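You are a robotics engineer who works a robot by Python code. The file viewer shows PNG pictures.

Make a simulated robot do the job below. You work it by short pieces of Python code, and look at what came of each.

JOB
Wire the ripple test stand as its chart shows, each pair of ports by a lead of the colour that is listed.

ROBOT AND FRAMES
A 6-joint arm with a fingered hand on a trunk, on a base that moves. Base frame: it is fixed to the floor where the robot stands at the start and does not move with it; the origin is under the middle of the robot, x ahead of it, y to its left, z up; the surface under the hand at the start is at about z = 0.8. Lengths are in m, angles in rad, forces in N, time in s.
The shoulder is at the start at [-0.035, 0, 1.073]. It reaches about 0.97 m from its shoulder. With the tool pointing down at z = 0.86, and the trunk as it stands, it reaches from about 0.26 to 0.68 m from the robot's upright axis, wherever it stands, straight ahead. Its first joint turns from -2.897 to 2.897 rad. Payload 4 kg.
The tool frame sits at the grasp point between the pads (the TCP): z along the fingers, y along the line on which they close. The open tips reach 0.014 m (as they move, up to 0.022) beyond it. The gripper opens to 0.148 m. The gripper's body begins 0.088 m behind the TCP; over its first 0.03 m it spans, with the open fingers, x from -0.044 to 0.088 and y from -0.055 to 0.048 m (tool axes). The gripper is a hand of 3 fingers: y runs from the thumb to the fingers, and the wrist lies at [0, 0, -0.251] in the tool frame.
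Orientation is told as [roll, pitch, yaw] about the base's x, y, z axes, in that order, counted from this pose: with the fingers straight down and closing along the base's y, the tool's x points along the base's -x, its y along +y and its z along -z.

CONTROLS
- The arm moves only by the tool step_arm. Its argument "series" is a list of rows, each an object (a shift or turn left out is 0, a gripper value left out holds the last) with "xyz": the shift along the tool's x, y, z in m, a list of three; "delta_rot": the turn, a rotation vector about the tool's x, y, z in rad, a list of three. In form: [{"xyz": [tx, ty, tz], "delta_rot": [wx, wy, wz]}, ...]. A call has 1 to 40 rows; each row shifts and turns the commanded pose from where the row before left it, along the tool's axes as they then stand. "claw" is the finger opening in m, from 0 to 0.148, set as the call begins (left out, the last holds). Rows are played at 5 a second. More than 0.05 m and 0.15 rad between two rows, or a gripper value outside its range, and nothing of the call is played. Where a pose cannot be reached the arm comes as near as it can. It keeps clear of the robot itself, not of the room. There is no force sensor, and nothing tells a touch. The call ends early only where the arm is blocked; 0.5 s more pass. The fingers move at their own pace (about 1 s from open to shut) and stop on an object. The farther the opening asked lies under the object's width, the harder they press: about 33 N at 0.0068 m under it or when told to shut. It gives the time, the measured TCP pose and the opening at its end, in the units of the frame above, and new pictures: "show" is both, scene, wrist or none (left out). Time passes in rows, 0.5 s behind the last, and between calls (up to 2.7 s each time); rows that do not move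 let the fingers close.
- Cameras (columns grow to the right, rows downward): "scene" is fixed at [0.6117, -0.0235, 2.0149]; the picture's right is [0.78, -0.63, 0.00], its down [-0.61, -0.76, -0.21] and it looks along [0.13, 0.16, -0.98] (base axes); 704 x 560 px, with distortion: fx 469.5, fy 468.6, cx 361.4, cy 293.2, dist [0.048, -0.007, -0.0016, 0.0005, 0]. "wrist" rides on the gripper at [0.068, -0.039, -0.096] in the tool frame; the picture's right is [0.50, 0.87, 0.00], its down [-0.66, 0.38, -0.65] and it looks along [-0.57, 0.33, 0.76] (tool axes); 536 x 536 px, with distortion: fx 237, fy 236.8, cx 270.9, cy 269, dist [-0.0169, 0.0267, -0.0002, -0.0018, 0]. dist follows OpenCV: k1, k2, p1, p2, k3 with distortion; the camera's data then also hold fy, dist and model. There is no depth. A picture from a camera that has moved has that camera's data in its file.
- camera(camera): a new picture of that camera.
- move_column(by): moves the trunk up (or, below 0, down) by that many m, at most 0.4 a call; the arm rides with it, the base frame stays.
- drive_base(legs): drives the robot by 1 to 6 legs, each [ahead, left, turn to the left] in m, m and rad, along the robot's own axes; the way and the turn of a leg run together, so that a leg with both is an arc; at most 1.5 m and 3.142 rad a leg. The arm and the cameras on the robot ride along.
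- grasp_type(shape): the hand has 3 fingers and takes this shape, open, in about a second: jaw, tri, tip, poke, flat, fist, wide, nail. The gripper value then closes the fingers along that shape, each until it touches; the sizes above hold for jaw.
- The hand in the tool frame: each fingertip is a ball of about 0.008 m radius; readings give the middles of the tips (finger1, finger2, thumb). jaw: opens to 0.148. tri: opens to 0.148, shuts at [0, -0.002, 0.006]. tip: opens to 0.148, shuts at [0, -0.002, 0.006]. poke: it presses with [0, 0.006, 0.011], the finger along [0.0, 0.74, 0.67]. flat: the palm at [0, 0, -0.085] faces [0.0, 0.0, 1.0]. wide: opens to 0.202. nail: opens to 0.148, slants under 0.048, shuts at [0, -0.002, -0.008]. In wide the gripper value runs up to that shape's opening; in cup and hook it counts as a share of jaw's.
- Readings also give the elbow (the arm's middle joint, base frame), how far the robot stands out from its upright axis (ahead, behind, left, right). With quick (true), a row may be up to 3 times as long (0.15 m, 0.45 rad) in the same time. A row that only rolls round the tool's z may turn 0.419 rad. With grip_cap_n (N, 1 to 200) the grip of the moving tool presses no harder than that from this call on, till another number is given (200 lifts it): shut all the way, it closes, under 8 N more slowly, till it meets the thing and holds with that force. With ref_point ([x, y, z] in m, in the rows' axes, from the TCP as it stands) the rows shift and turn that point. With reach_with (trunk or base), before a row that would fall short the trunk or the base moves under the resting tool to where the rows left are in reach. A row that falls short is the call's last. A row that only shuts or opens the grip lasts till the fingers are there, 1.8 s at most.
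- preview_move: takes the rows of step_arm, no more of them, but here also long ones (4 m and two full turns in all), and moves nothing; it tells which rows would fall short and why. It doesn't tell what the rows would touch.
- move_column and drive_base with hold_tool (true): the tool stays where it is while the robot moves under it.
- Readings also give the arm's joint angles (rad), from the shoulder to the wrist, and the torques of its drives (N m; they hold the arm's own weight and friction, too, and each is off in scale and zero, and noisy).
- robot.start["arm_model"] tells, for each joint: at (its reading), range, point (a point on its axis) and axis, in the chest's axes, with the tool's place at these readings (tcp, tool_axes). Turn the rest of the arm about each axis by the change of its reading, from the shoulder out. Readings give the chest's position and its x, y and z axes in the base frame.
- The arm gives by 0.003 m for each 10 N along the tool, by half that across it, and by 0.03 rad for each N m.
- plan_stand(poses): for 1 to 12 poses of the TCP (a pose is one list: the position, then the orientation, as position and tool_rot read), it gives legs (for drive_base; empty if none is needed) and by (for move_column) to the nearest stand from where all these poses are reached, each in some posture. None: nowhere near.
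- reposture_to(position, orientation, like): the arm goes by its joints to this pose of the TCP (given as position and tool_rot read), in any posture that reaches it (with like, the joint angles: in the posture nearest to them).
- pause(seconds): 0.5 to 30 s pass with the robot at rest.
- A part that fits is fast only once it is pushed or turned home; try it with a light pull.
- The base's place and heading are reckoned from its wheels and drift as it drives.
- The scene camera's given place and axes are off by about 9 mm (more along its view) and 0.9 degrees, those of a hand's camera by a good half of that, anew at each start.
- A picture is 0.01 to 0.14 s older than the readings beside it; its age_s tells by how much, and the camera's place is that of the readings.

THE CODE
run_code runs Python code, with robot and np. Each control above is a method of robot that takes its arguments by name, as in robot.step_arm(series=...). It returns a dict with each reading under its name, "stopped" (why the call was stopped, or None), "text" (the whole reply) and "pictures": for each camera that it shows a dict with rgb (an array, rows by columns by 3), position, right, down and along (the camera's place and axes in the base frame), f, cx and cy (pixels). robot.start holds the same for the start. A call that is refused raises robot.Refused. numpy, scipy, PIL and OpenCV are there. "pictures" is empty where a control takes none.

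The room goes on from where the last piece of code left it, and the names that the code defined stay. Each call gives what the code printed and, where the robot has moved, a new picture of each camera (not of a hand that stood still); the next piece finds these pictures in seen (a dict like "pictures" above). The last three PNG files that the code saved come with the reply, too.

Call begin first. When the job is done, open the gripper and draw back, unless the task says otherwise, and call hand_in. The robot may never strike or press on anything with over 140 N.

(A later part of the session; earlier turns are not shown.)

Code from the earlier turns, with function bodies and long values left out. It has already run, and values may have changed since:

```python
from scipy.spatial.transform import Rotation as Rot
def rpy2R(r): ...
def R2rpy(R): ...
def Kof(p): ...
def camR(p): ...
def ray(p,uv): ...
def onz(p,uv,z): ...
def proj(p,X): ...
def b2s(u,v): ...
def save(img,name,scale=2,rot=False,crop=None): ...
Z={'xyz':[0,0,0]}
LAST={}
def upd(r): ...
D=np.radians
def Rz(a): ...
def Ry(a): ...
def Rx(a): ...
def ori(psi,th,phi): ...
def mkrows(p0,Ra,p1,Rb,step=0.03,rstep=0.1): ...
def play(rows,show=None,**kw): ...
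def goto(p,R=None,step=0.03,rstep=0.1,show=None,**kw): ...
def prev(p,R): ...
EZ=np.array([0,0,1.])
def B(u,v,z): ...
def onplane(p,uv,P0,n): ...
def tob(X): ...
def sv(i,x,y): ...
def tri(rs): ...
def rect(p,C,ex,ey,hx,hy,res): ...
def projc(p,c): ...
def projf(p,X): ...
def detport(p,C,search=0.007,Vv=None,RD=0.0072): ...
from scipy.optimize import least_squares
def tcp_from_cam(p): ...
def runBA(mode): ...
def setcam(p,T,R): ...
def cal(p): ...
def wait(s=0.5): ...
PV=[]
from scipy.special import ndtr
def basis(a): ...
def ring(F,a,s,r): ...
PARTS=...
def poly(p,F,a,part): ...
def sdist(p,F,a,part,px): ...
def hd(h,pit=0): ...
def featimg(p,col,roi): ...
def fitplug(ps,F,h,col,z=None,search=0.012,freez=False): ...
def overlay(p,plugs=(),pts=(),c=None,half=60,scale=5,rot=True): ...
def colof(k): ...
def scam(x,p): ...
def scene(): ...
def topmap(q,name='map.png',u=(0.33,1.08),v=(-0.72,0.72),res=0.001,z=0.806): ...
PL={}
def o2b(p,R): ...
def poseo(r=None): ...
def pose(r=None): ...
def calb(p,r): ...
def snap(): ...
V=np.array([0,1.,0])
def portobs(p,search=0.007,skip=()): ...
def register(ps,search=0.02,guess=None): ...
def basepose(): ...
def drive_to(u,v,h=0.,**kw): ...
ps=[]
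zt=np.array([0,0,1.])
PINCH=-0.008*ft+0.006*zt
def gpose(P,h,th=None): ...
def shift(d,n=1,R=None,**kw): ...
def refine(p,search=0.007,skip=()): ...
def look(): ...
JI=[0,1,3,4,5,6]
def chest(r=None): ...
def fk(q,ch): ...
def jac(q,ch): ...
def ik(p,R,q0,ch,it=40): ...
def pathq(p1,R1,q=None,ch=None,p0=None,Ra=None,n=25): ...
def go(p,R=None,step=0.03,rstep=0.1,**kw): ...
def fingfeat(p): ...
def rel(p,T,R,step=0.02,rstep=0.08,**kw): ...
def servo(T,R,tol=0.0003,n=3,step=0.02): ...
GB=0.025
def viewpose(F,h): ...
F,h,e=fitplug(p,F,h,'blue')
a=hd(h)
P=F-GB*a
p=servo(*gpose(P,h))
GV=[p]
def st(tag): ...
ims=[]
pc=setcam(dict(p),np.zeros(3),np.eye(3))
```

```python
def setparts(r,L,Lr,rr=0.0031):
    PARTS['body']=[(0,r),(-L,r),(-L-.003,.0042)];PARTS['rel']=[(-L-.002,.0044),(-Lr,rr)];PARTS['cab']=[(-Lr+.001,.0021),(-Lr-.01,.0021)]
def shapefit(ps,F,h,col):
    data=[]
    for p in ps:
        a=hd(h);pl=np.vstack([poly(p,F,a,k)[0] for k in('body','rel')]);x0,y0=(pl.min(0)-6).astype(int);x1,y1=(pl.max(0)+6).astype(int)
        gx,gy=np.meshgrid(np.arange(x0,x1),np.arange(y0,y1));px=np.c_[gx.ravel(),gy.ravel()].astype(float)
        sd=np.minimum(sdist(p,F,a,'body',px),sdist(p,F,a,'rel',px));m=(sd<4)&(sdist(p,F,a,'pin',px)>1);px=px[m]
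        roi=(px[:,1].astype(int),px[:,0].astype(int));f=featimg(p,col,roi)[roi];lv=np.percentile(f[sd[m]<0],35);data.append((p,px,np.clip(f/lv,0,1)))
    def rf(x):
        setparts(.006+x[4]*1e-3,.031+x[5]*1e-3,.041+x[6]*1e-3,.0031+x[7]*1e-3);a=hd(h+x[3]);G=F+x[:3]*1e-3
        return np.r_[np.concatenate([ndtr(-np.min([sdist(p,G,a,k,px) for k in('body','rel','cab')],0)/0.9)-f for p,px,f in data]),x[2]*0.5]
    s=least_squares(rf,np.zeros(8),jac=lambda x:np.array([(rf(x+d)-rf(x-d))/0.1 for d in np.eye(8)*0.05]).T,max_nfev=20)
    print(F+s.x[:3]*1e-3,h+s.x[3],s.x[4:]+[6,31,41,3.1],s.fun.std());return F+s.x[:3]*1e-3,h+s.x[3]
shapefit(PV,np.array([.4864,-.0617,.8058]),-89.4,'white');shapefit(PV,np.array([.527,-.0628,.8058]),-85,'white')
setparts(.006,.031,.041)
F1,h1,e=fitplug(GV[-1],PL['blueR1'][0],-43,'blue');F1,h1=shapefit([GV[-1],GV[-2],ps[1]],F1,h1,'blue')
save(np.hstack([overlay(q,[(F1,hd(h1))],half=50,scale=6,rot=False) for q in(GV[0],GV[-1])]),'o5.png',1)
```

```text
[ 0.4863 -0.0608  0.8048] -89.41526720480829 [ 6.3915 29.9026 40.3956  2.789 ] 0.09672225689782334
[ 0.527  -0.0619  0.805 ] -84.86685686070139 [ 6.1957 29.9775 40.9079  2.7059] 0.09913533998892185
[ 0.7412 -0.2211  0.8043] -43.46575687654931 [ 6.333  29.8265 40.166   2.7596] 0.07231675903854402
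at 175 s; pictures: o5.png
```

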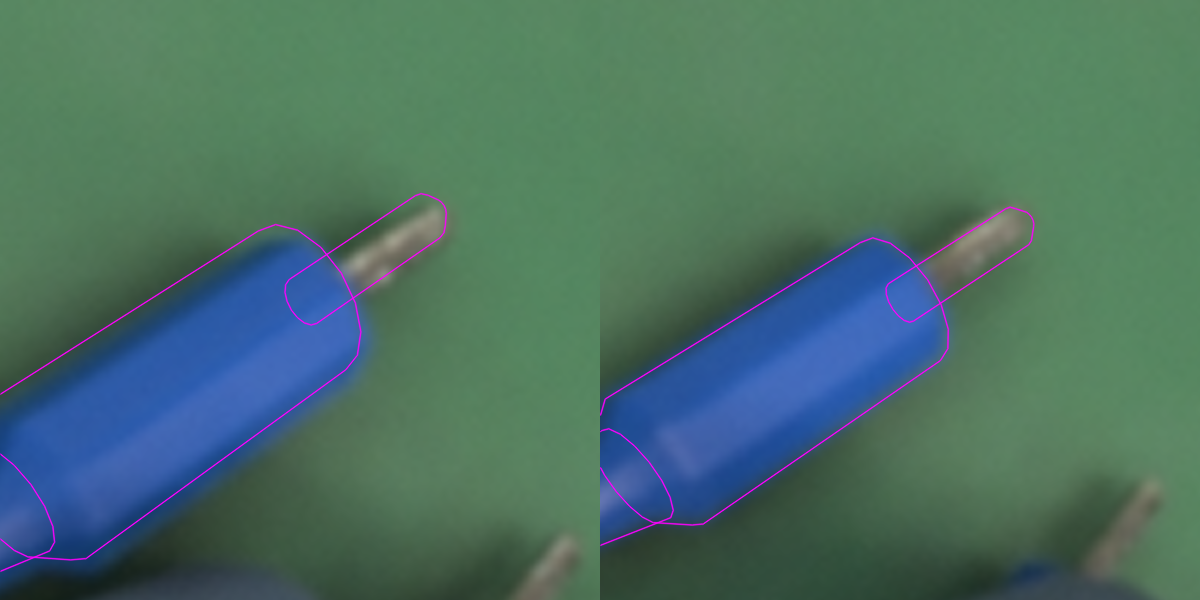

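```python
setparts(.0063,.030,.0405,.0029);ZP=0.805
def touchtest(P,h,th,z0=0.813,n=10):
    T,R=gpose([P[0],P[1],z0+0.01],h,th);go(T,R,0.02);p=servo(*gpose([P[0],P[1],z0],h,th),tol=0.0006);zs=[(p['T']+p['R']@PINCH)[2]];f0=fingfeat(p)
    for i in range(n):
        shift([0,0,-0.001]);p=look();zs.append((p['T']+p['R']@PINCH)[2])
        if len(zs)>3 and zs[-3]-zs[-1]<0.0009: break
    print(th,p['nport'],np.round(zs,4),(fingfeat(p)-f0).round(2).ravel(),LAST['fingertips'])
    shift([0,0,0.015])
shift([0,0,0.02],1,claw=0.016);p=look();FD=[(225,245),(335,234)]
go(*gpose([0.74,-0.14,0.85],-10,45))
for th in (40,25,10):
    touchtest([0.735-(40-th)*0.001,-0.10],0,th)
```

```text
40 2 [0.8131 0.8121 0.811  0.8097 0.8088 0.8088] [ 0.08  0.08 -0.   -0.01] [[0.0141, 0.0081, 0.0052], [-0.0141, 0.0086, 0.0071], [-0.0005, -0.0152, 0.0044]]
25 3 [0.8128 0.8115 0.8106 0.8095 0.8092 0.8091] [ 0.27  0.15  0.02 -0.02] [[0.0141, 0.0081, 0.0052], [-0.0141, 0.0086, 0.0071], [-0.0005, -0.0152, 0.0044]]
10 0 [0.8116 0.8112 0.8098 0.8096 0.809 ] [-1.02  0.87 -0.04 -0.01] [[0.0141, 0.0081, 0.0052], [-0.0131, 0.008, 0.0057], [-0.0001, -0.0155, 0.0049]]
at 194 s; pictures: scene, wrist
```

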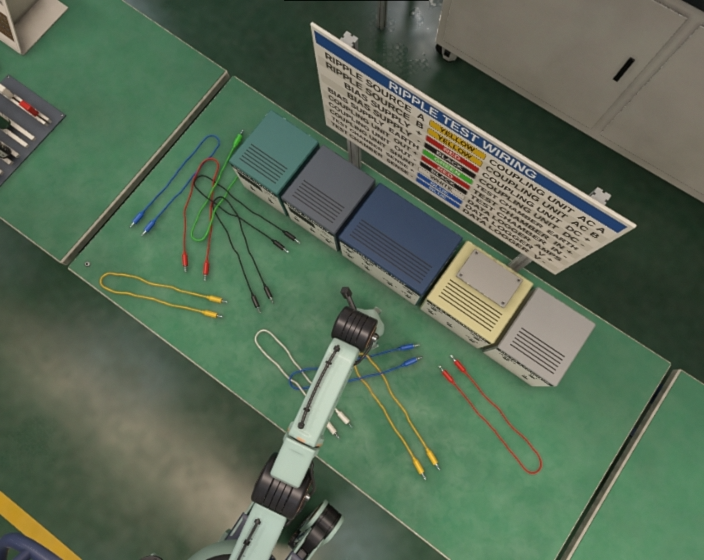

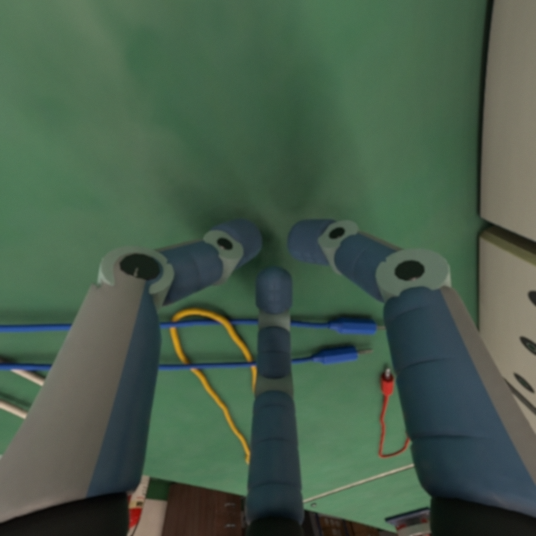

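```python
shift([0,0,0.03],1,claw=0.024)
TH=52
go(*viewpose(F,h));wait();p=look()
F,h,e=fitplug(p,F,h,'blue');print(F,h,e,p['nport'])
GB=0.023
a=hd(h);P=F-GB*a
P[2]=0.826;rel(p,*gpose(P,h));p=look()
P[2]=0.8125;p=servo(*gpose(P,h));print(p['T']+p['R']@PINCH,P,LAST['joint torques'])
ims=[]
shift([0,0,-0.003],3,claw=0.019,grip_cap_n=3);st('019')
shift([0,0,-0.0012],3,claw=0.0135);st('0135')
shift([0,0,0.004],2);st('up')
shift([0,0,0.008],2);st('up')
save(np.hstack(ims),'o6.png',1)
```

```text
Traceback (most recent call last):
  File "code26", line 4, in <module>
    go(*viewpose(F,h));wait();p=look()
    ~~^^^^^^^^^^^^^^^^
  File "code18", line 5, in go
    if m<0.02 or e>0.002 or s<0.15: raise RuntimeError(f'bad path q={q.round(2)} marg={m:.2f} err={e:.3f} sing={s:.2f}')
                                    ^^^^^^^^^^^^^^^^^^^^^^^^^^^^^^^^^^^^^^^^^^^^^^^^^^^^^^^^^^^^^^^^^^^^^^^^^^^^^^^^^^^^
RuntimeError: bad path q=[-0.22  1.65  0.   -1.29 -0.67  1.76  1.44] marg=-1.33 err=0.000 sing=1.75
at 195 s; pictures: scene, wrist
```

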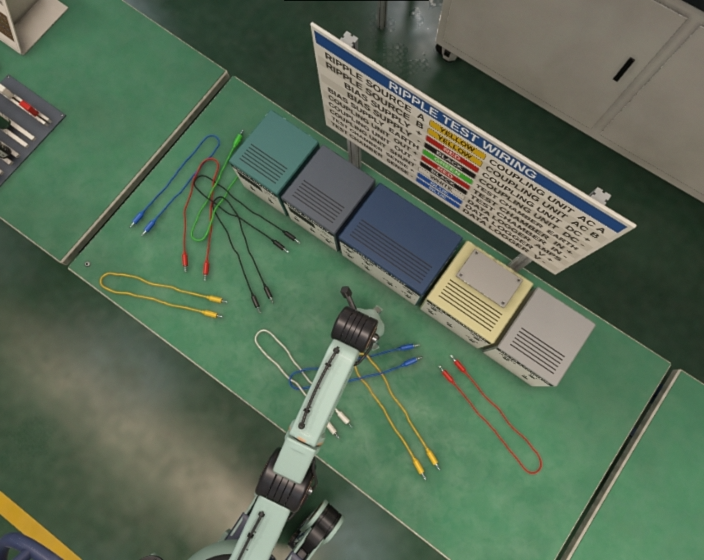

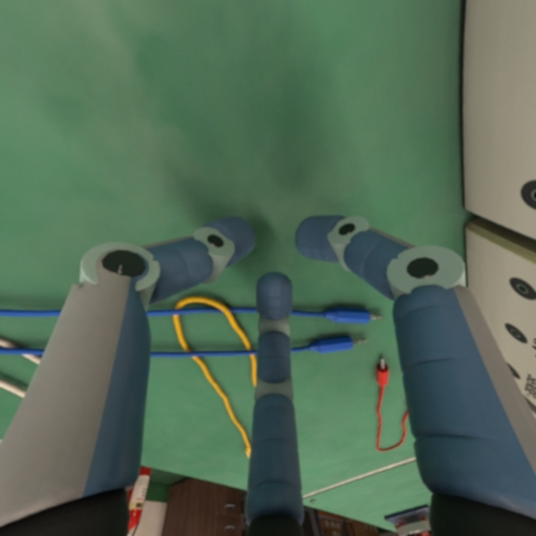

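```python
print(LAST['joint angles'])
def ik(p,R,q0,ch,it=40):
    q=np.array(q0,float)
    for i in range(it):
        q[3]=max(q[3],0.25) if i==0 else max(q[3],0.2)
        a,A,J=jac(q,ch);e=np.r_[p-a,Rot.from_matrix(R@A.T).as_rotvec()]
        if np.linalg.norm(e)<1e-4: break
        dq=np.linalg.solve(J.T@J+1e-5*np.eye(6),J.T@e);q[JI]+=dq*min(1,0.3/np.abs(dq).max())
    return q,np.linalg.norm(e)
p0,R_=pose();goto(p0+[-0.04,0,0.01],R_)
go(*viewpose(F,h));wait();p=look()
F,h,e=fitplug(p,F,h,'blue');print(F,h,e,p['nport'])
GB=0.023
a=hd(h);P=F-GB*a
P[2]=0.826;rel(p,*gpose(P,h));p=look()
P[2]=0.8125;p=servo(*gpose(P,h));print(p['T']+p['R']@PINCH,P,LAST['joint torques'])
ims=[]
shift([0,0,-0.003],3,claw=0.019,grip_cap_n=3);st('019')
shift([0,0,-0.0012],3,claw=0.0135);st('0135')
shift([0,0,0.004],2);st('up')
shift([0,0,0.008],2);st('up')
save(np.hstack(ims),'o6.png',1)
```

```text
[-0.199, 0.915, 0.0, 0.192, -0.079, 1.618, 1.223]
[ 0.7178 -0.2462  0.805 ] -31.175298229328607 0.07086229107252295 4
[ 0.6978 -0.2339  0.8116] [ 0.6981 -0.2343  0.8125] [-0.77, -20.56, 0.01, -7.78, -0.41, -0.16, 0.0]
019 [ 0.6976 -0.2338  0.809 ] 0.021 [[0.0137, 0.0075, 0.0056], [-0.013, 0.0073, 0.0049], [0.0005, -0.0162, 0.005]] [-19.98, -7.78, -0.15]
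0135 [ 0.6978 -0.2339  0.8082] 0.0159 [[0.0087, 0.0052, 0.0053], [-0.0107, 0.0063, 0.0044], [-0.0002, -0.0151, 0.0049]] [-19.89, -7.56, -0.13]
up [ 0.6978 -0.2339  0.8116] 0.0159 [[0.0087, 0.0052, 0.0053], [-0.0107, 0.0063, 0.0044], [-0.0002, -0.0151, 0.0049]] [-20.33, -8.0, -0.08]
up [ 0.6978 -0.2341  0.8193] 0.0159 [[0.0087, 0.0052, 0.0053], [-0.0107, 0.0063, 0.0044], [-0.0002, -0.0151, 0.0049]] [-20.29, -8.2, -0.09]
at 206 s; pictures: scene, wrist, o6.png
```

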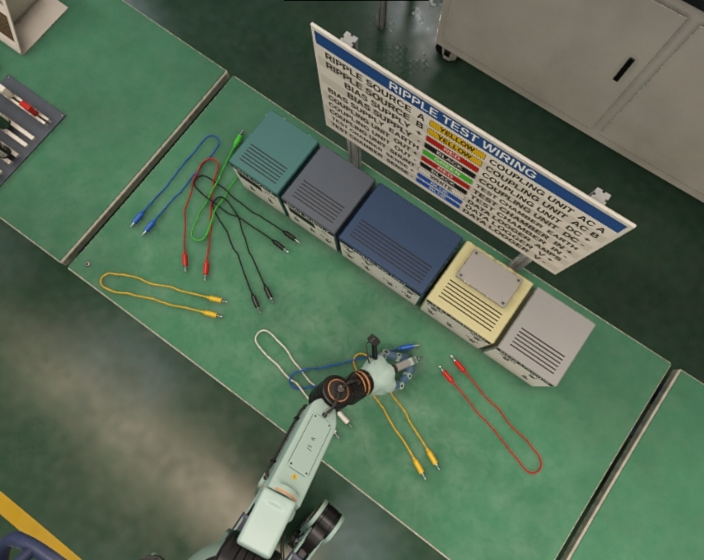

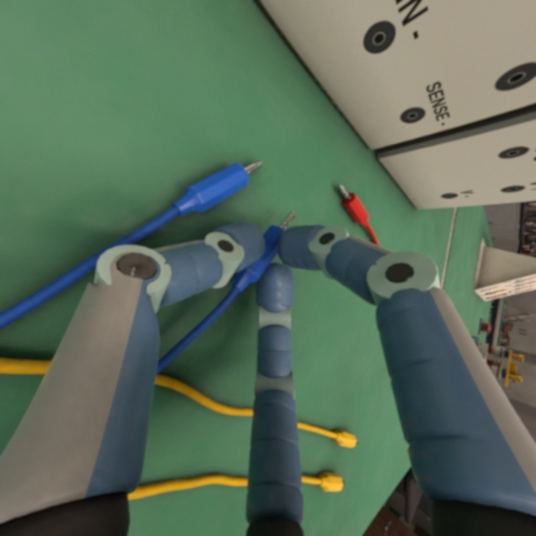

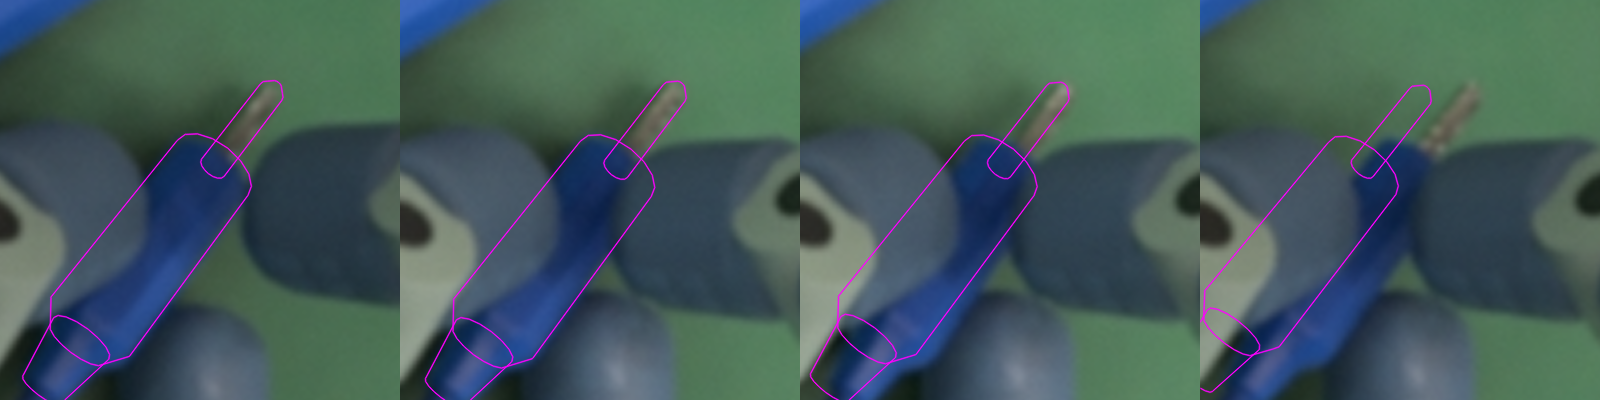

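```python
pg=GV[-3];Ft=pg['R'].T@(F-pg['T']);at=pg['R'].T@hd(h);print(Ft,at)
def inhand(p,Ft,at): return p['T']+p['R']@Ft,p['R']@at
ims=[]
def st2(tag):
    p=look();GV.append(p);ims.append(overlay(p,[inhand(p,Ft,at)],c=(275,240),half=50,scale=4,rot=False))
    print(tag,p['T']+p['R']@PINCH,LAST['opening'],LAST['fingertips'],LAST['joint torques'][1::2]);return p
st2('now');shift([0,0,0.015],3);st2('up');shift([0,0,0.015],3);st2('up');wait(5);st2('wait')
save(np.hstack(ims),'o7.png',1)
```

```text
[0.0032 0.0022 0.0265] [0.5306 0.3078 0.7898]
now [ 0.6978 -0.2341  0.8193] 0.0159 [[0.0087, 0.0052, 0.0053], [-0.0107, 0.0063, 0.0044], [-0.0002, -0.0151, 0.0049]] [-20.29, -8.2, -0.09]
up [ 0.697  -0.2348  0.8349] 0.0161 [[0.0087, 0.0052, 0.0053], [-0.0113, 0.0051, 0.0052], [-0.0002, -0.0151, 0.0049]] [-19.78, -8.62, -0.11]
up [ 0.6971 -0.2345  0.8499] 0.0161 [[0.0087, 0.0052, 0.0053], [-0.0113, 0.0051, 0.0052], [-0.0002, -0.0151, 0.0049]] [-19.42, -8.15, -0.19]
wait [ 0.6971 -0.2345  0.8498] 0.0146 [[0.0128, 0.0072, 0.0056], [-0.013, 0.0074, 0.0066], [0.0003, -0.0142, 0.0061]] [-19.55, -7.97, -0.26]
at 213 s; pictures: scene, wrist, o7.png
```

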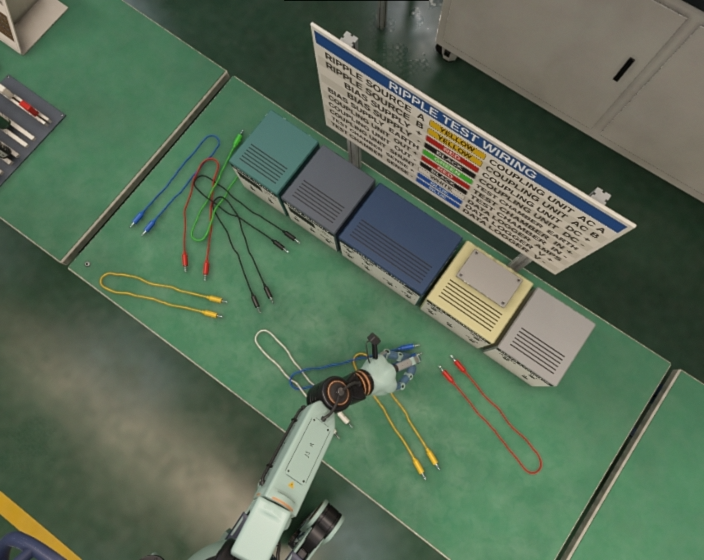

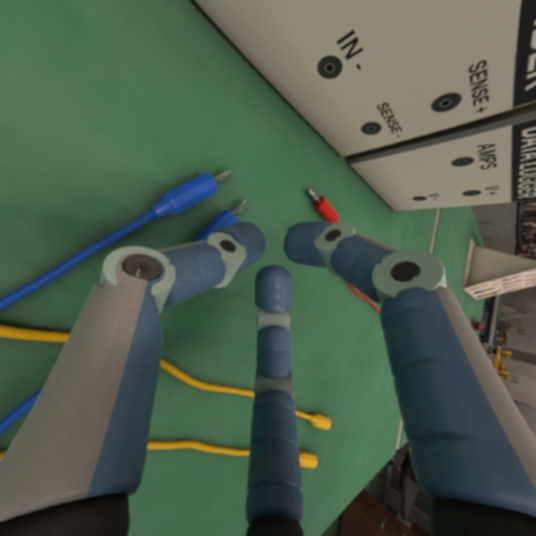

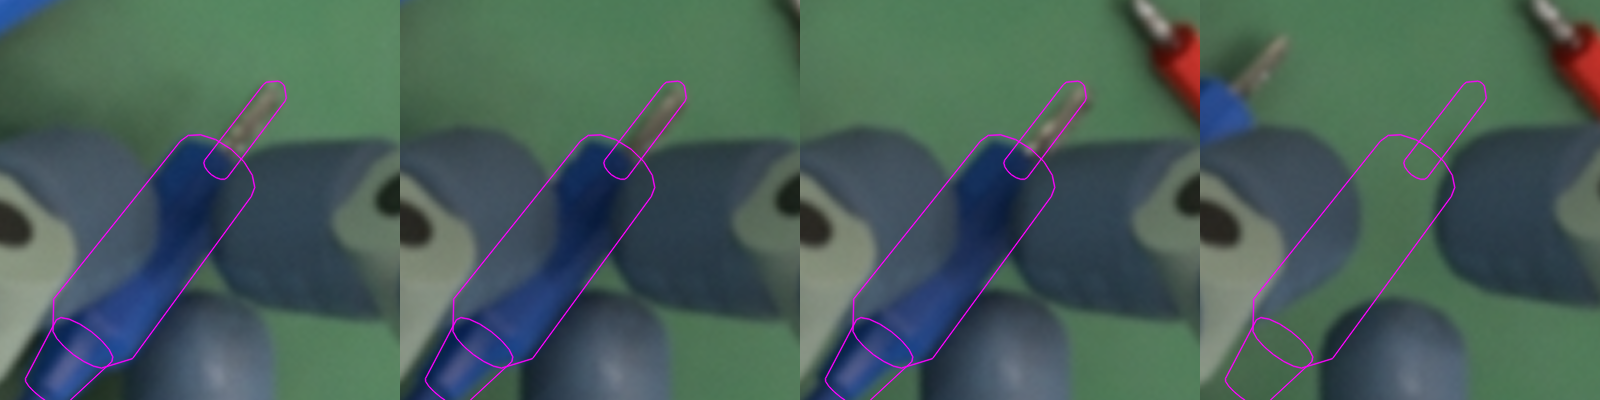

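```python
go(*viewpose(F,h));wait();p=look()
F,h,e=fitplug(p,F,h,'blue');print(F,h,e,p['nport'])
o1=overlay(p,[(F,hd(h))],half=50,scale=4,rot=False)
upd(robot.grasp_type(shape='nail')) if False else None
go(F+[-0.03,0.01,0.11],ori(h,25,100))
def npose(F,h,z,back=0.015,phi=180,th=0):
    R=ori(h,th,phi);C=F-back*hd(h);C[2]=z;return C-R@np.array([0,-0.0055,0]),R
go(*npose(F,h,0.90));upd(robot.grasp_type(shape='nail'));play([Z]*4,claw=0.032,grip_cap_n=5)
print(LAST['joint angles'],LAST['fingertips'])
go(*npose(F,h,0.835));p=servo(*npose(F,h,0.812));print(p['T'],p['nport'])
ims=[o1,overlay(p,[(F,hd(h))],c=(275,255),half=50,scale=4,rot=False)]
zs=[p['T'][2]]
for i in range(14):
    shift([0,0,-0.001]);p=look();zs.append(p['T'][2])
    if len(zs)>3 and zs[-3]-zs[-1]<0.0009: break
print(np.round(zs,4),p['nport'],LAST['fingertips'],LAST['joint torques'])
ims.append(overlay(p,[(F,hd(h))],c=(275,255),half=50,scale=4,rot=False))
save(np.hstack(ims),'o8.png',1)
```

```text
[ 0.7266 -0.2403  0.805 ] -32.41421890589292 0.061703702050315536 4
Traceback (most recent call last):
  File "code29", line 9, in <module>
    go(*npose(F,h,0.90));upd(robot.grasp_type(shape='nail'));play([Z]*4,claw=0.032,grip_cap_n=5)
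    ~~^^^^^^^^^^^^^^^^^^
  File "code18", line 5, in go
    if m<0.02 or e>0.002 or s<0.15: raise RuntimeError(f'bad path q={q.round(2)} marg={m:.2f} err={e:.3f} sing={s:.2f}')
                                    ^^^^^^^^^^^^^^^^^^^^^^^^^^^^^^^^^^^^^^^^^^^^^^^^^^^^^^^^^^^^^^^^^^^^^^^^^^^^^^^^^^^^
RuntimeError: bad path q=[ 0.01  0.7   0.    0.5   0.    1.69 -1.02] marg=0.31 err=0.280 sing=1.21
at 217 s; pictures: scene, wrist
```

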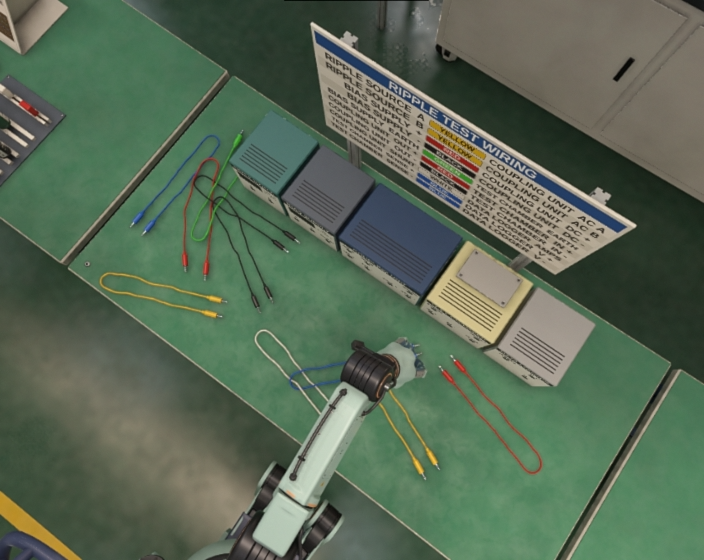

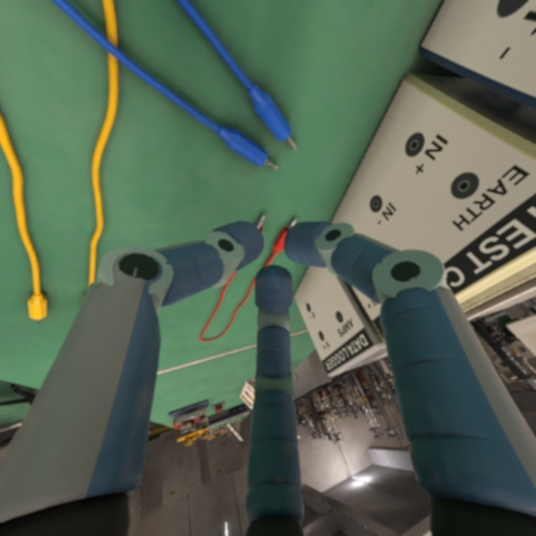

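```python
PL['blueR2']=(F,h)
F,h=PL['wh2'];F=np.array([F[0],F[1],ZP])
go([0.55,-0.18,0.92],ori(-70,5,150),0.04,0.12)
go(*npose(F,h,0.89));upd(robot.grasp_type(shape='nail'));p=look()
F,h,e=fitplug(p,F,h,'white');print(F,h,e,p['nport'])
o1=overlay(p,[(F,hd(h))],half=50,scale=4,rot=False)
play([Z]*4,claw=0.032,grip_cap_n=5)
print(LAST['joint angles'],LAST['fingertips'])
go(*npose(F,h,0.835));p=servo(*npose(F,h,0.812),tol=0.0008,n=2);print(p['T'],p['nport'])
ims=[o1,overlay(p,[(F,hd(h))],c=(275,255),half=50,scale=4,rot=False)]
zs=[p['T'][2]];tq=[]
for i in range(14):
    shift([0,0,-0.001]);p=look();zs.append(p['T'][2]);tq.append(LAST['joint torques'][3])
    if len(tq)>3 and tq[-1]-np.median(tq)>0.7: break
print(np.round(zs,4),tq,p['nport'],LAST['fingertips'],LAST['joint torques'])
ims.append(overlay(p,[(F,hd(h))],c=(275,255),half=50,scale=4,rot=False))
save(np.hstack(ims),'o8.png',1)
```

```text
[ 0.4549 -0.1859  0.805 ] -105.39372264890994 0.04017535153565789 0
[-0.117, 0.023, 0.0, 1.607, -0.024, 1.274, 0.372] [[0.021, 0.0118, -0.0075], [-0.0209, 0.0118, -0.0079], [0.0001, -0.0243, -0.0083]]
[ 0.4635 -0.1724  0.8134] 0
[0.8134 0.8118 0.8109 0.8097 0.8082 0.8072 0.8065 0.8059 0.8059 0.8043 0.8033 0.8018 0.8006 0.8001 0.7998] [-7.37, -7.16, -7.77, -7.02, -7.02, -7.14, -7.07, -7.25, -6.95, -7.39, -6.87, -7.37, -7.62, -7.29] 0 [[0.0197, 0.0124, -0.0073], [-0.0209, 0.0118, -0.0079], [0.0001, -0.0243, -0.0083]] [-0.32, -14.58, 0.18, -7.29, 0.12, -0.32, -0.06]
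at 232 s; pictures: scene, wrist, o8.png
```

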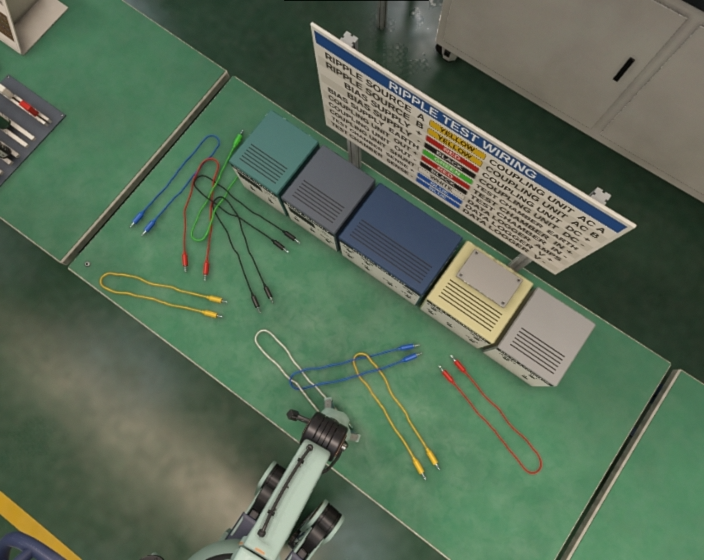

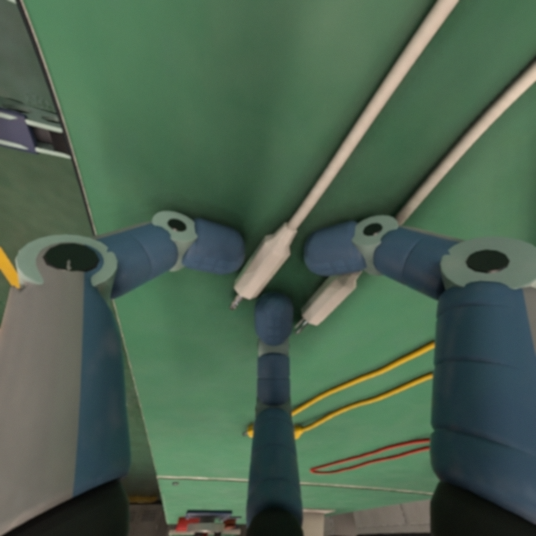

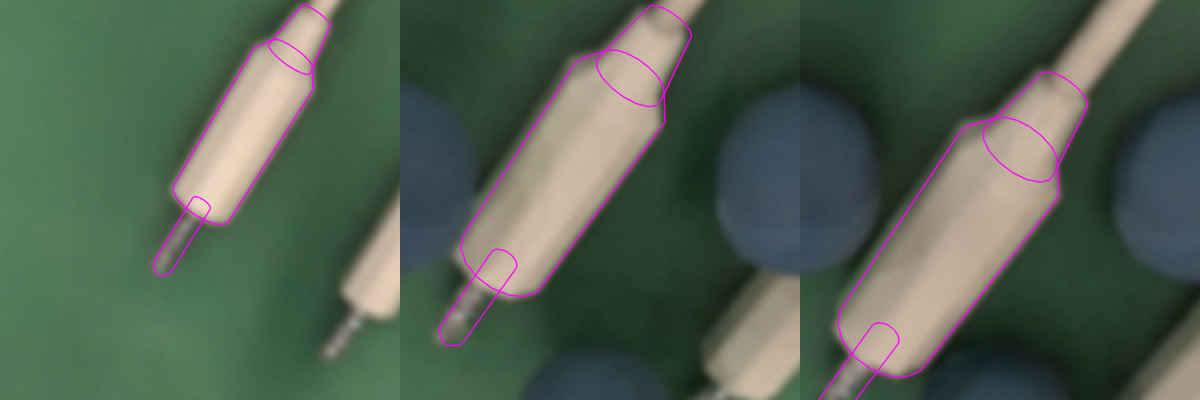

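```python
for i in range(3):
    shift([0,0,-0.001]);p=look();print(p['T'],LAST['joint torques'][1::2],LAST['fingertips'])
    if LAST['joint torques'][3]>-6.6: break
ims=[];Ft=p['R'].T@(F-p['T']);at=p['R'].T@hd(h);print(Ft,at)
def st2(tag,c=(275,255)):
    p=look();GV.append(p);ims.append(overlay(p,[inhand(p,Ft,at)],c=c,half=60,scale=3,rot=False))
    print(tag,p['T'],LAST['opening'],LAST['fingertips'],LAST['joint torques'][1::2]);return p
play([Z]*6,claw=0.0,grip_cap_n=5);st2('shut')
shift([0,0,0.005],1);st2('up');shift([0,0,0.006],1);st2('up');wait(8);st2('wait')
save(np.hstack(ims),'o9.png',1)
```

```text
[ 0.4648 -0.1715  0.7995] [-13.54, -5.61, -0.3] [[0.0197, 0.0124, -0.0073], [-0.0209, 0.0118, -0.0079], [0.0001, -0.0243, -0.0083]]
[-0.0166 -0.0056 -0.0054] [-1.      0.0011  0.0032]
shut [ 0.4642 -0.1715  0.7988] 0.0157 [[0.0087, 0.006, -0.0097], [-0.0096, 0.0063, -0.0089], [0.0005, -0.0179, -0.009]] [-13.88, -6.75, -0.38]
up [ 0.4649 -0.1715  0.802 ] 0.0146 [[0.0087, 0.006, -0.0097], [-0.0094, 0.0064, -0.0102], [-0.0002, -0.0172, -0.0089]] [-15.87, -7.29, -0.28]
up [ 0.4654 -0.1715  0.8093] 0.0146 [[0.0087, 0.006, -0.0097], [-0.0082, 0.0068, -0.0098], [-0.0002, -0.0172, -0.0089]] [-14.85, -7.56, -0.11]
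wait [ 0.4651 -0.1717  0.809 ] 0.0139 [[0.0087, 0.006, -0.0097], [-0.0082, 0.0068, -0.0098], [-0.0002, -0.0172, -0.0089]] [-15.73, -7.59, -0.17]
at 244 s; pictures: scene, wrist, o9.png
```

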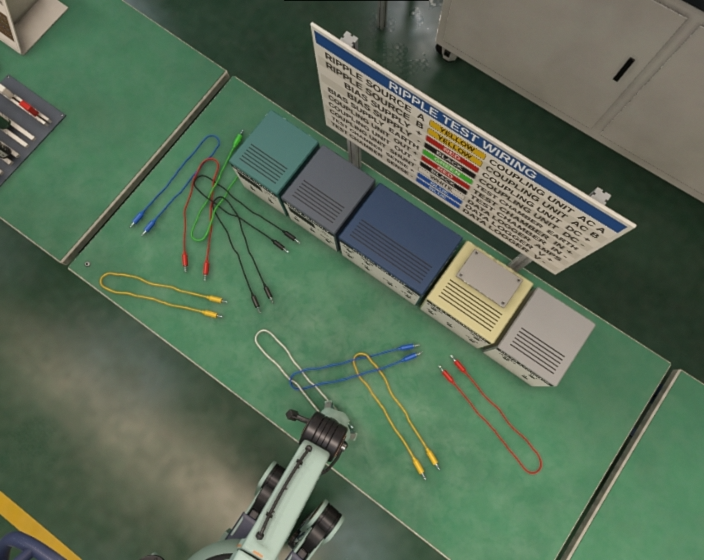

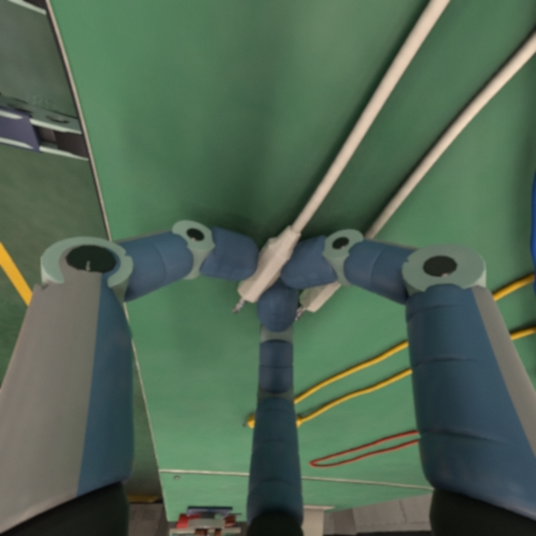

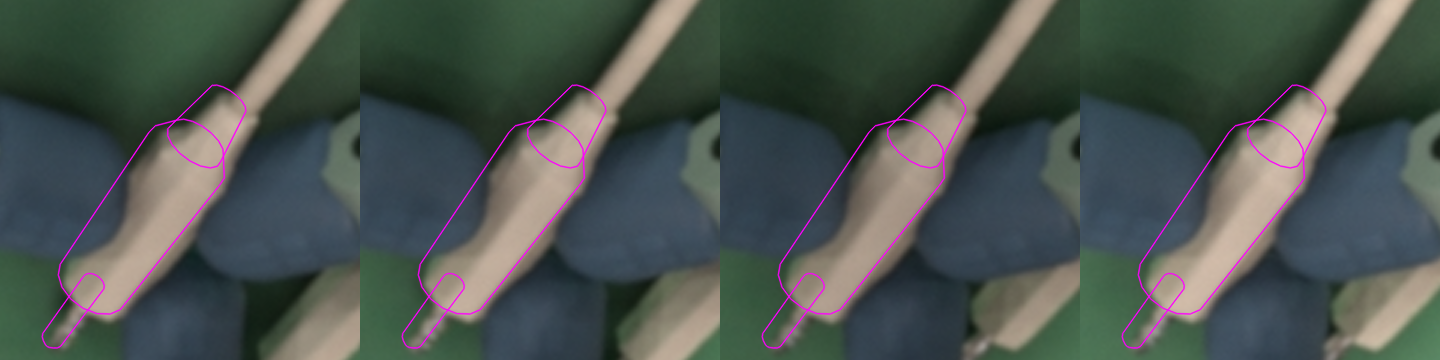

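```python
ims=[]
play([Z]*5,grip_cap_n=12);st2('12N');play([Z]*5,grip_cap_n=3);st2('3N')
shift([0,0,-0.009],2);play([Z]*4,claw=0.032);st2('rel');shift([0,0,0.03],2);st2('up')
o=np.hstack(ims)
shift([0,0,0.06],2)
go([0.6,-0.3,0.96],ori(-20,25,150),0.04,0.12,claw=0.148)
CV=[]
for (P,h_,th) in [([0.71,-0.50,0.95],-10,45),([0.72,-0.55,0.93],10,45)]:
    go(P,ori(h_,th,150),0.04,0.12);wait();CV.append(look());print(CV[-1]['nport'],CV[-1]['e'])
ims=[rect(p,np.array([0.831,-0.49,0.93]),-V,-EZ,0.06,0.05,0.00018) for p in CV]
save(o,'o10.png',1);save(np.hstack(ims),'o11.png',1)
```

```text
12N [ 0.4651 -0.1717  0.809 ] 0.0115 [[0.0074, 0.0062, -0.0102], [-0.0079, 0.0059, -0.0103], [-0.0002, -0.0159, -0.0097]] [-15.53, -7.42, -0.25]
3N [ 0.4651 -0.1717  0.809 ] 0.0123 [[0.0078, 0.0055, -0.0096], [-0.0084, 0.0069, -0.0103], [-0.0005, -0.0174, -0.0075]] [-15.53, -7.45, -0.25]
rel [ 0.4647 -0.1716  0.7998] 0.0322 [[0.0205, 0.0121, -0.0086], [-0.0195, 0.0117, -0.0077], [0.0001, -0.024, -0.008]] [-15.29, -7.18, -0.22]
up [ 0.4652 -0.1717  0.8302] 0.0321 [[0.0208, 0.0119, -0.0079], [-0.0209, 0.0116, -0.008], [0.0001, -0.024, -0.008]] [-14.62, -7.87, -0.15]
3 [-0.001   0.0003  0.0003 -0.0003 -0.0004  0.0007]
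3 [-0.0008 -0.0003 -0.0003 -0.0001 -0.0001  0.0009]
at 256 s; pictures: scene, wrist, o10.png, o11.png
```

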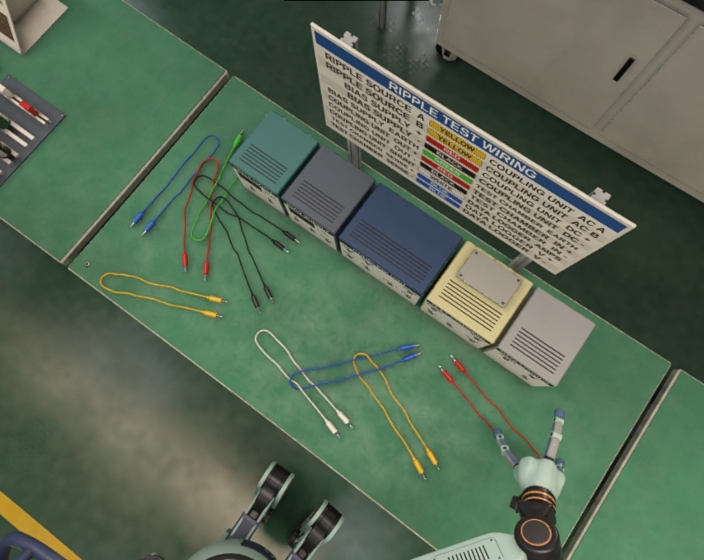

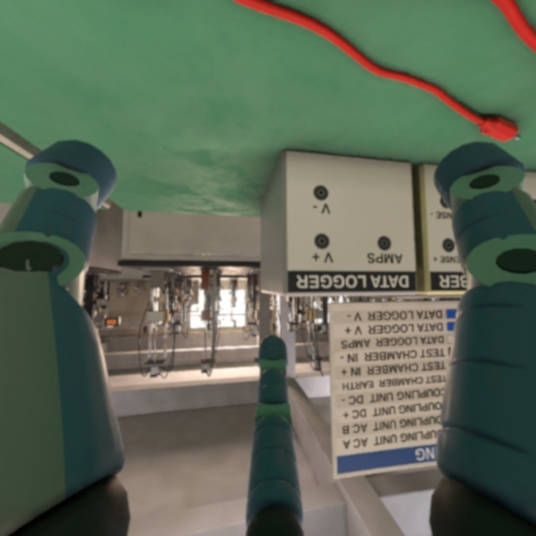

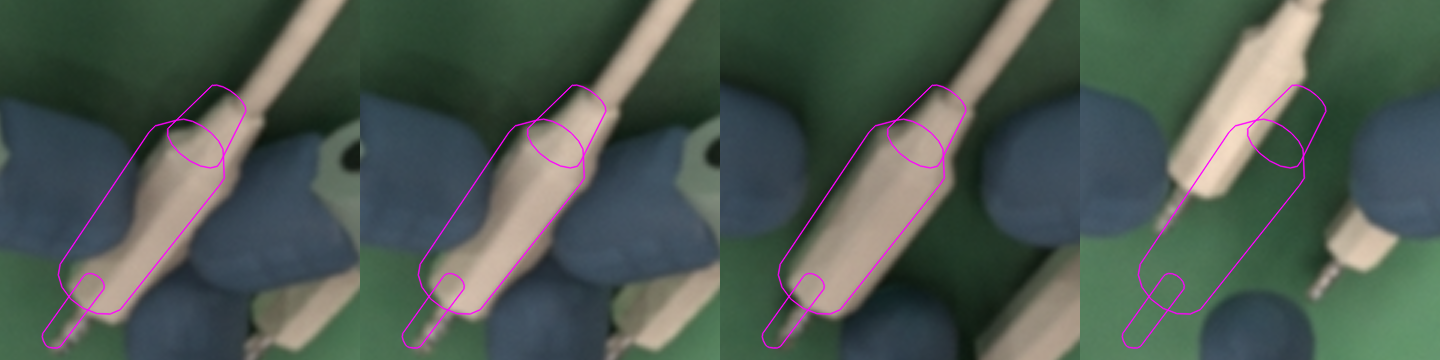

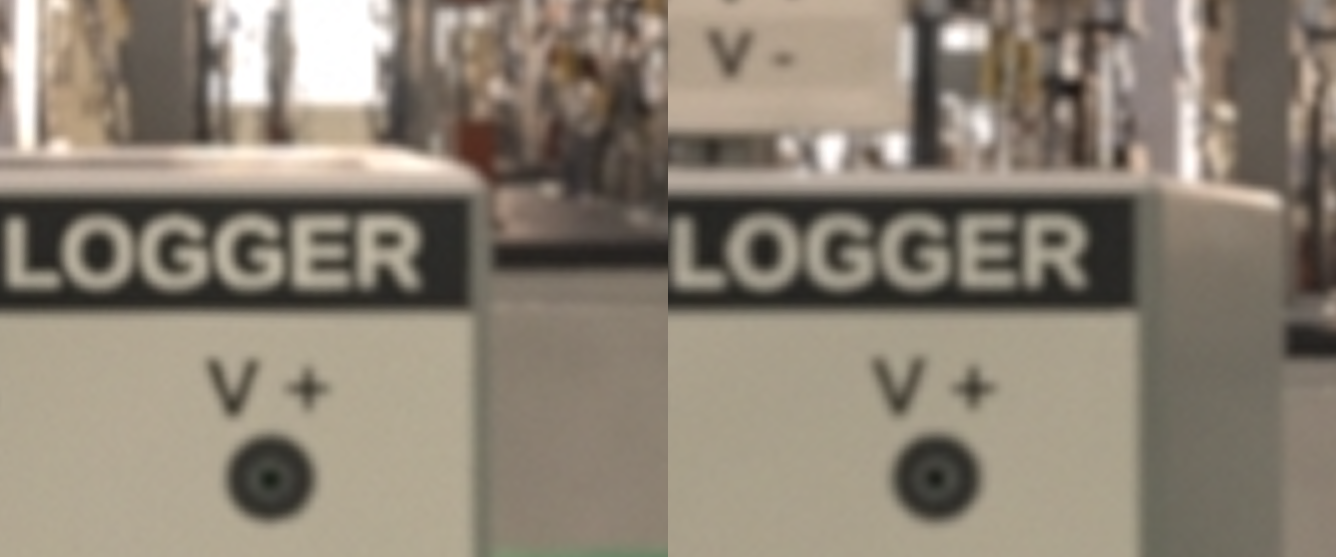

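```python
print(LAST['joint angles'])
go([0.62,-0.30,0.96],ori(0,15,150),0.04,0.12)
r=drive_to(0.06,-0.26)
ps=[]
for (P,h_,th) in [([0.70,-0.33,0.93],0,10),([0.70,-0.20,0.92],0,5)]:
    go(P,ori(h_,th,150),0.04,0.12);wait();ps.append(snap())
register(ps);ps=[refine(p) for p in ps]
for k,p in [('blueR1',ps[1]),('blueR2',ps[1]),('redR1',ps[0]),('redR2',ps[0])]:
    F,h,e=fitplug(p,*PL[k],colof(k),search=0.008);PL[k]=(F,h);print(k,F,round(h,1),round(e,2))
topmap(ps[1],'m1.png',u=(0.6,0.84),v=(-0.36,-0.08),res=0.0004);
```

```text
[0.644, 0.705, 0.0, 0.632, 0.766, 1.091, -1.993]
drive None [ 0.061 -0.255 -0.005]
goto err [-0.      0.004   0.0001] 0.003
[['OUT-', 'TC_E', 'IN_+', 'IN_-', 'SEN+', 'SEN-', 'AMPS', 'V_+', 'V_-'], ['DC_-', 'OUT+', 'OUT-', 'SHUNT', 'IN_+', 'IN_-', 'SEN+', 'SEN-']]
reg [-0.0013  0.0009  0.0011] cost 6.1 [[-0.0864  0.6372 -0.4295 -0.9054 -0.3399 -0.2717]
 [ 0.0864 -0.6372 -0.1111  0.0864 -0.1525  0.3228]]
blueR1 [ 0.7414 -0.2202  0.805 ] -43.0 0.05
blueR2 [ 0.7268 -0.2387  0.805 ] -31.9 0.04
redR1 [ 0.7722 -0.3279  0.805 ] 75.1 0.06
redR2 [ 0.7331 -0.3177  0.805 ] 75.4 0.06
at 262 s; pictures: scene, wrist, m1.png
```

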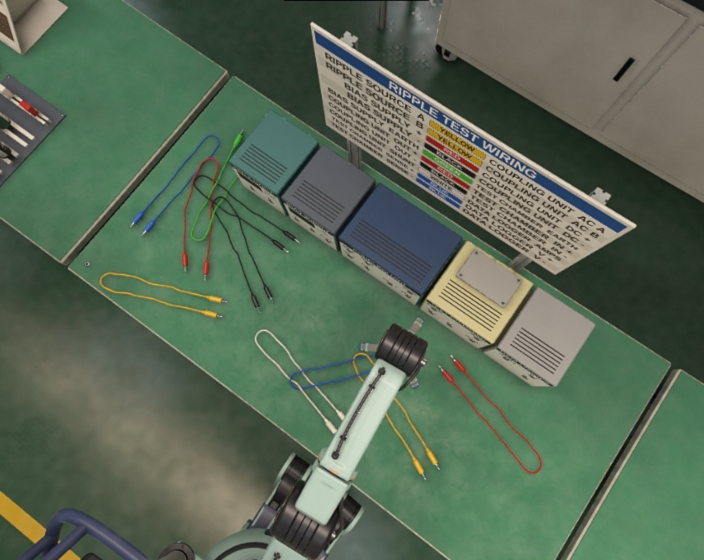

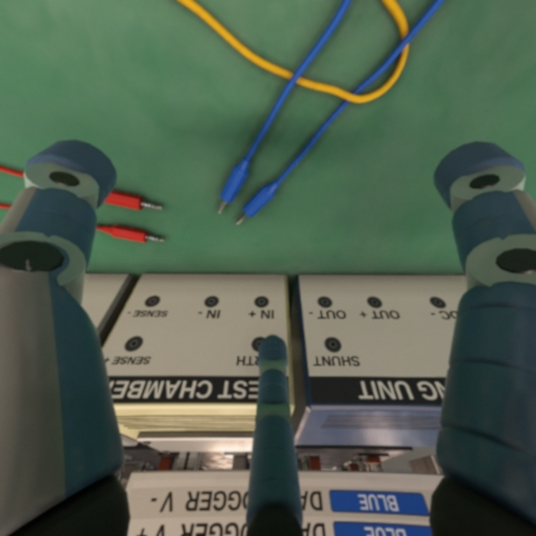

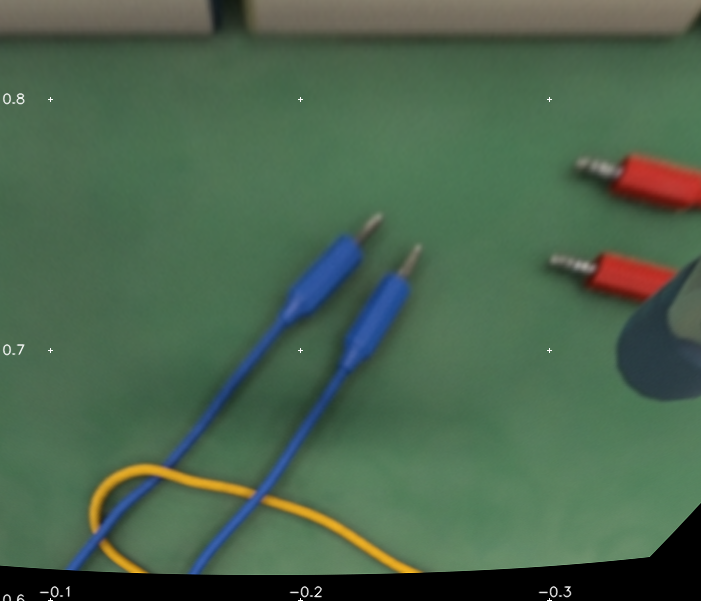

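```python
def handspheres(r=0.014,shape='nail'):
    S=[]
    for az in(30,150,270):
        e=np.array([np.cos(D(az)),np.sin(D(az)),0])
        if shape=='nail': pts_=[(r,-.008,.008),(r+.023,-.012,.009),(.045+.55*(r-.006),-.040,.011),(.034,-.095,.013)]
        else: pts_=[(r,.006,.009),(r+.016,-.008,.009),(.046+.7*(r-.014),-.039,.011),(.034,-.095,.013)]
        for (r0,z0,q0),(r1,z1,q1) in zip(pts_[:-1],pts_[1:]):
            for s in(0,.5): S.append(np.r_[e*(r0+(r1-r0)*s)+zt*(z0+(z1-z0)*s),q0+(q1-q0)*s])
    for z in(-.095,-.13):
        for az in range(0,360,30): S.append([.038*np.cos(D(az)),.038*np.sin(D(az)),z,.01])
    S+=[[.07,-.04,-.105,.024],[0,0,-.18,.045],[0,0,-.251,.065]]
    return np.array(S)
BOX=(np.array([.830,-.5185,.799]),np.array([1.03,.402,.949]))
def clear(T,R,r=0.014,shape='nail'):
    S=handspheres(r,shape);X=T+S[:,:3]@R.T
    dv=np.maximum(BOX[0]-X,X-BOX[1]);d=np.where((dv>0).any(1),np.linalg.norm(np.maximum(dv,0),axis=1),dv.max(1))-S[:,3]
    t=X[:,2]-.799-S[:,3];return round(d.min(),4),int(d.argmin()),round(t.min(),4),int(t.argmin())
F,h=PL['blueR2'];a=hd(h);l=np.cross(EZ,a)
upd(robot.grasp_type(shape='poke'))
Rp=ori(-37,0,90);tipk=np.array([0,0.003,0.005])
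P=F-0.040*a+0.0145*l
go(np.r_[P[:2],0.86]-Rp@tipk,Rp,0.03,0.12);print(LAST['fingertips'],clear(*pose(),shape='jaw'))
p=servo(np.r_[P[:2],0.822]-Rp@tipk,Rp,tol=0.0006);o1=p['rgb']
shift([0,0,-0.011],3)
shift(-0.006*l+0.012*a,3);shift(-0.012*l+0.004*a,3);shift(-0.014*l,3);shift([0,0,0.05],2)
p=look();save(np.hstack([o1[150:350,170:370],p['rgb'][150:350,170:370]]),'o12.png',2.5)
```

```text
goto err [ 0.0006 -0.0037 -0.0021] 0.004
[[0.0175, 0.0091, -0.0328], [-0.0156, 0.0102, -0.0325], [-0.0006, -0.0004, 0.0063]] (np.float64(0.078), 4, np.float64(0.0489), 12)
at 274 s; pictures: scene, wrist, o12.png
```

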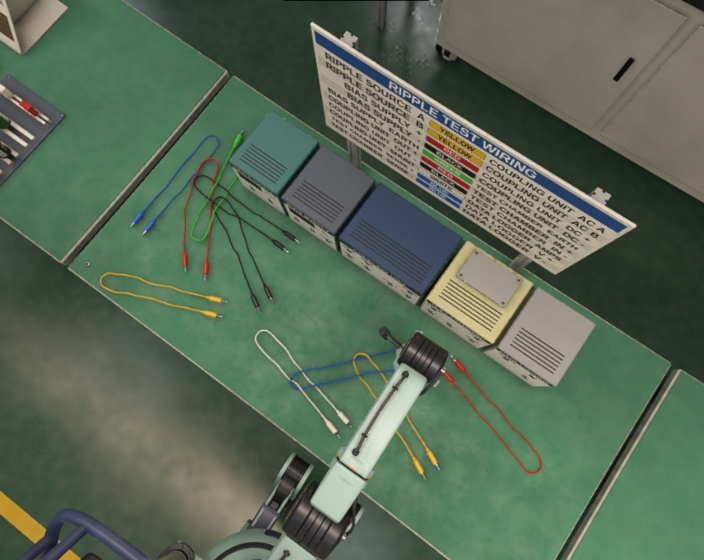

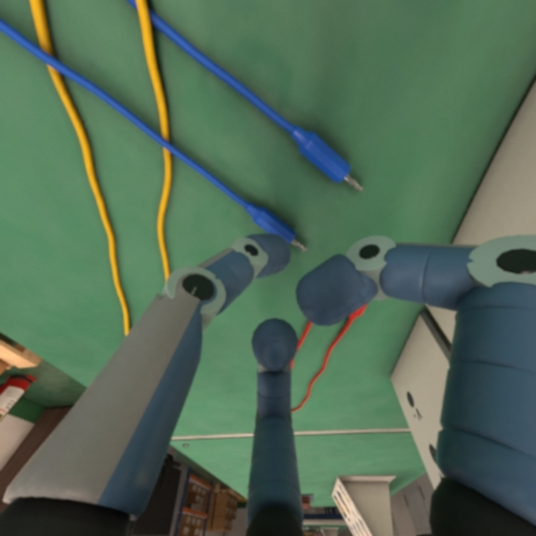

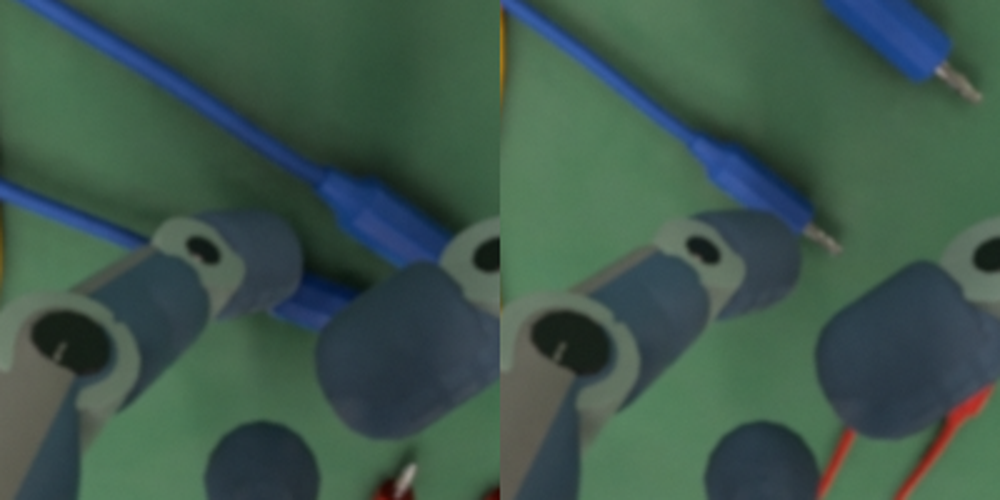

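```python
def npose(F,h,z,phi=0,back=0.017):
    R=ori(h,0,phi);C=F-back*hd(h);C[2]=z
    s={0:270,60:150,180:270,240:150}[phi];return C-R@(0.0055*np.array([np.cos(D(s)),np.sin(D(s)),0])),R
def ovl(p,plugs=(),pts=(),c=(275,255),half=55,scale=4): return overlay(p,plugs,pts,c=c,half=half,scale=scale,rot=False)
H={}
def pick_view(F,h,col,phi=0,z=0.865,search=0.012):
    T,R=npose(F,h,z,phi);print('clear',clear(T,R,0.03),clear(*npose(F,h,0.80,phi),0.023))
    go(T,R,0.03,0.12);wait();p=look();F,h,e=fitplug(p,F,h,col,search=search);print('plug',F,round(h,1),'res',round(e,3),'ports',p['nport'])
    return F,h,ovl(p,[(F,hd(h))],c=projf(p,F-0.012*hd(h))[0])
def pick_down(F,h,phi=0,cap=5,back=0.017):
    rel(look(),*npose(F,h,0.822,phi,back));p=look();rel(p,*npose(F,h,0.812,phi,back));p=look()
    T,R=npose(F,h,0.7985,phi,back);rel(p,T,R,0.004);p=look();o=[ovl(p,[(F,hd(h))])]
    H['Ft']=p['R'].T@(F-p['T']);H['at']=p['R'].T@hd(h);print('down',p['T']-T,H['Ft'])
    play([Z]*6,claw=0.0,grip_cap_n=cap);shift([0,0,0.016],2);p=look();o.append(ovl(p,[inhand(p,H['Ft'],H['at'])]))
    print('held',LAST['opening'],LAST['fingertips']);return o
F=F-0.022*l
go(*npose(F,h,0.875,0),0.03,0.12)
print(clear(*pose(),0.085,'jaw'))
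upd(robot.grasp_type(shape='nail'));play([Z]*4,claw=0.030)
F,h,o=pick_view(F,h,'blue');save(o,'o13.png',1)
```

```text
(np.float64(0.0368), 42, np.float64(0.061), 0)
clear (np.float64(0.0317), 42, np.float64(0.066), 0) (np.float64(0.0276), 42, np.float64(0.001), 0)
plug [ 0.7037 -0.2643  0.805 ] -48.1 res 0.073 ports 0
at 282 s; pictures: scene, wrist, o13.png
```

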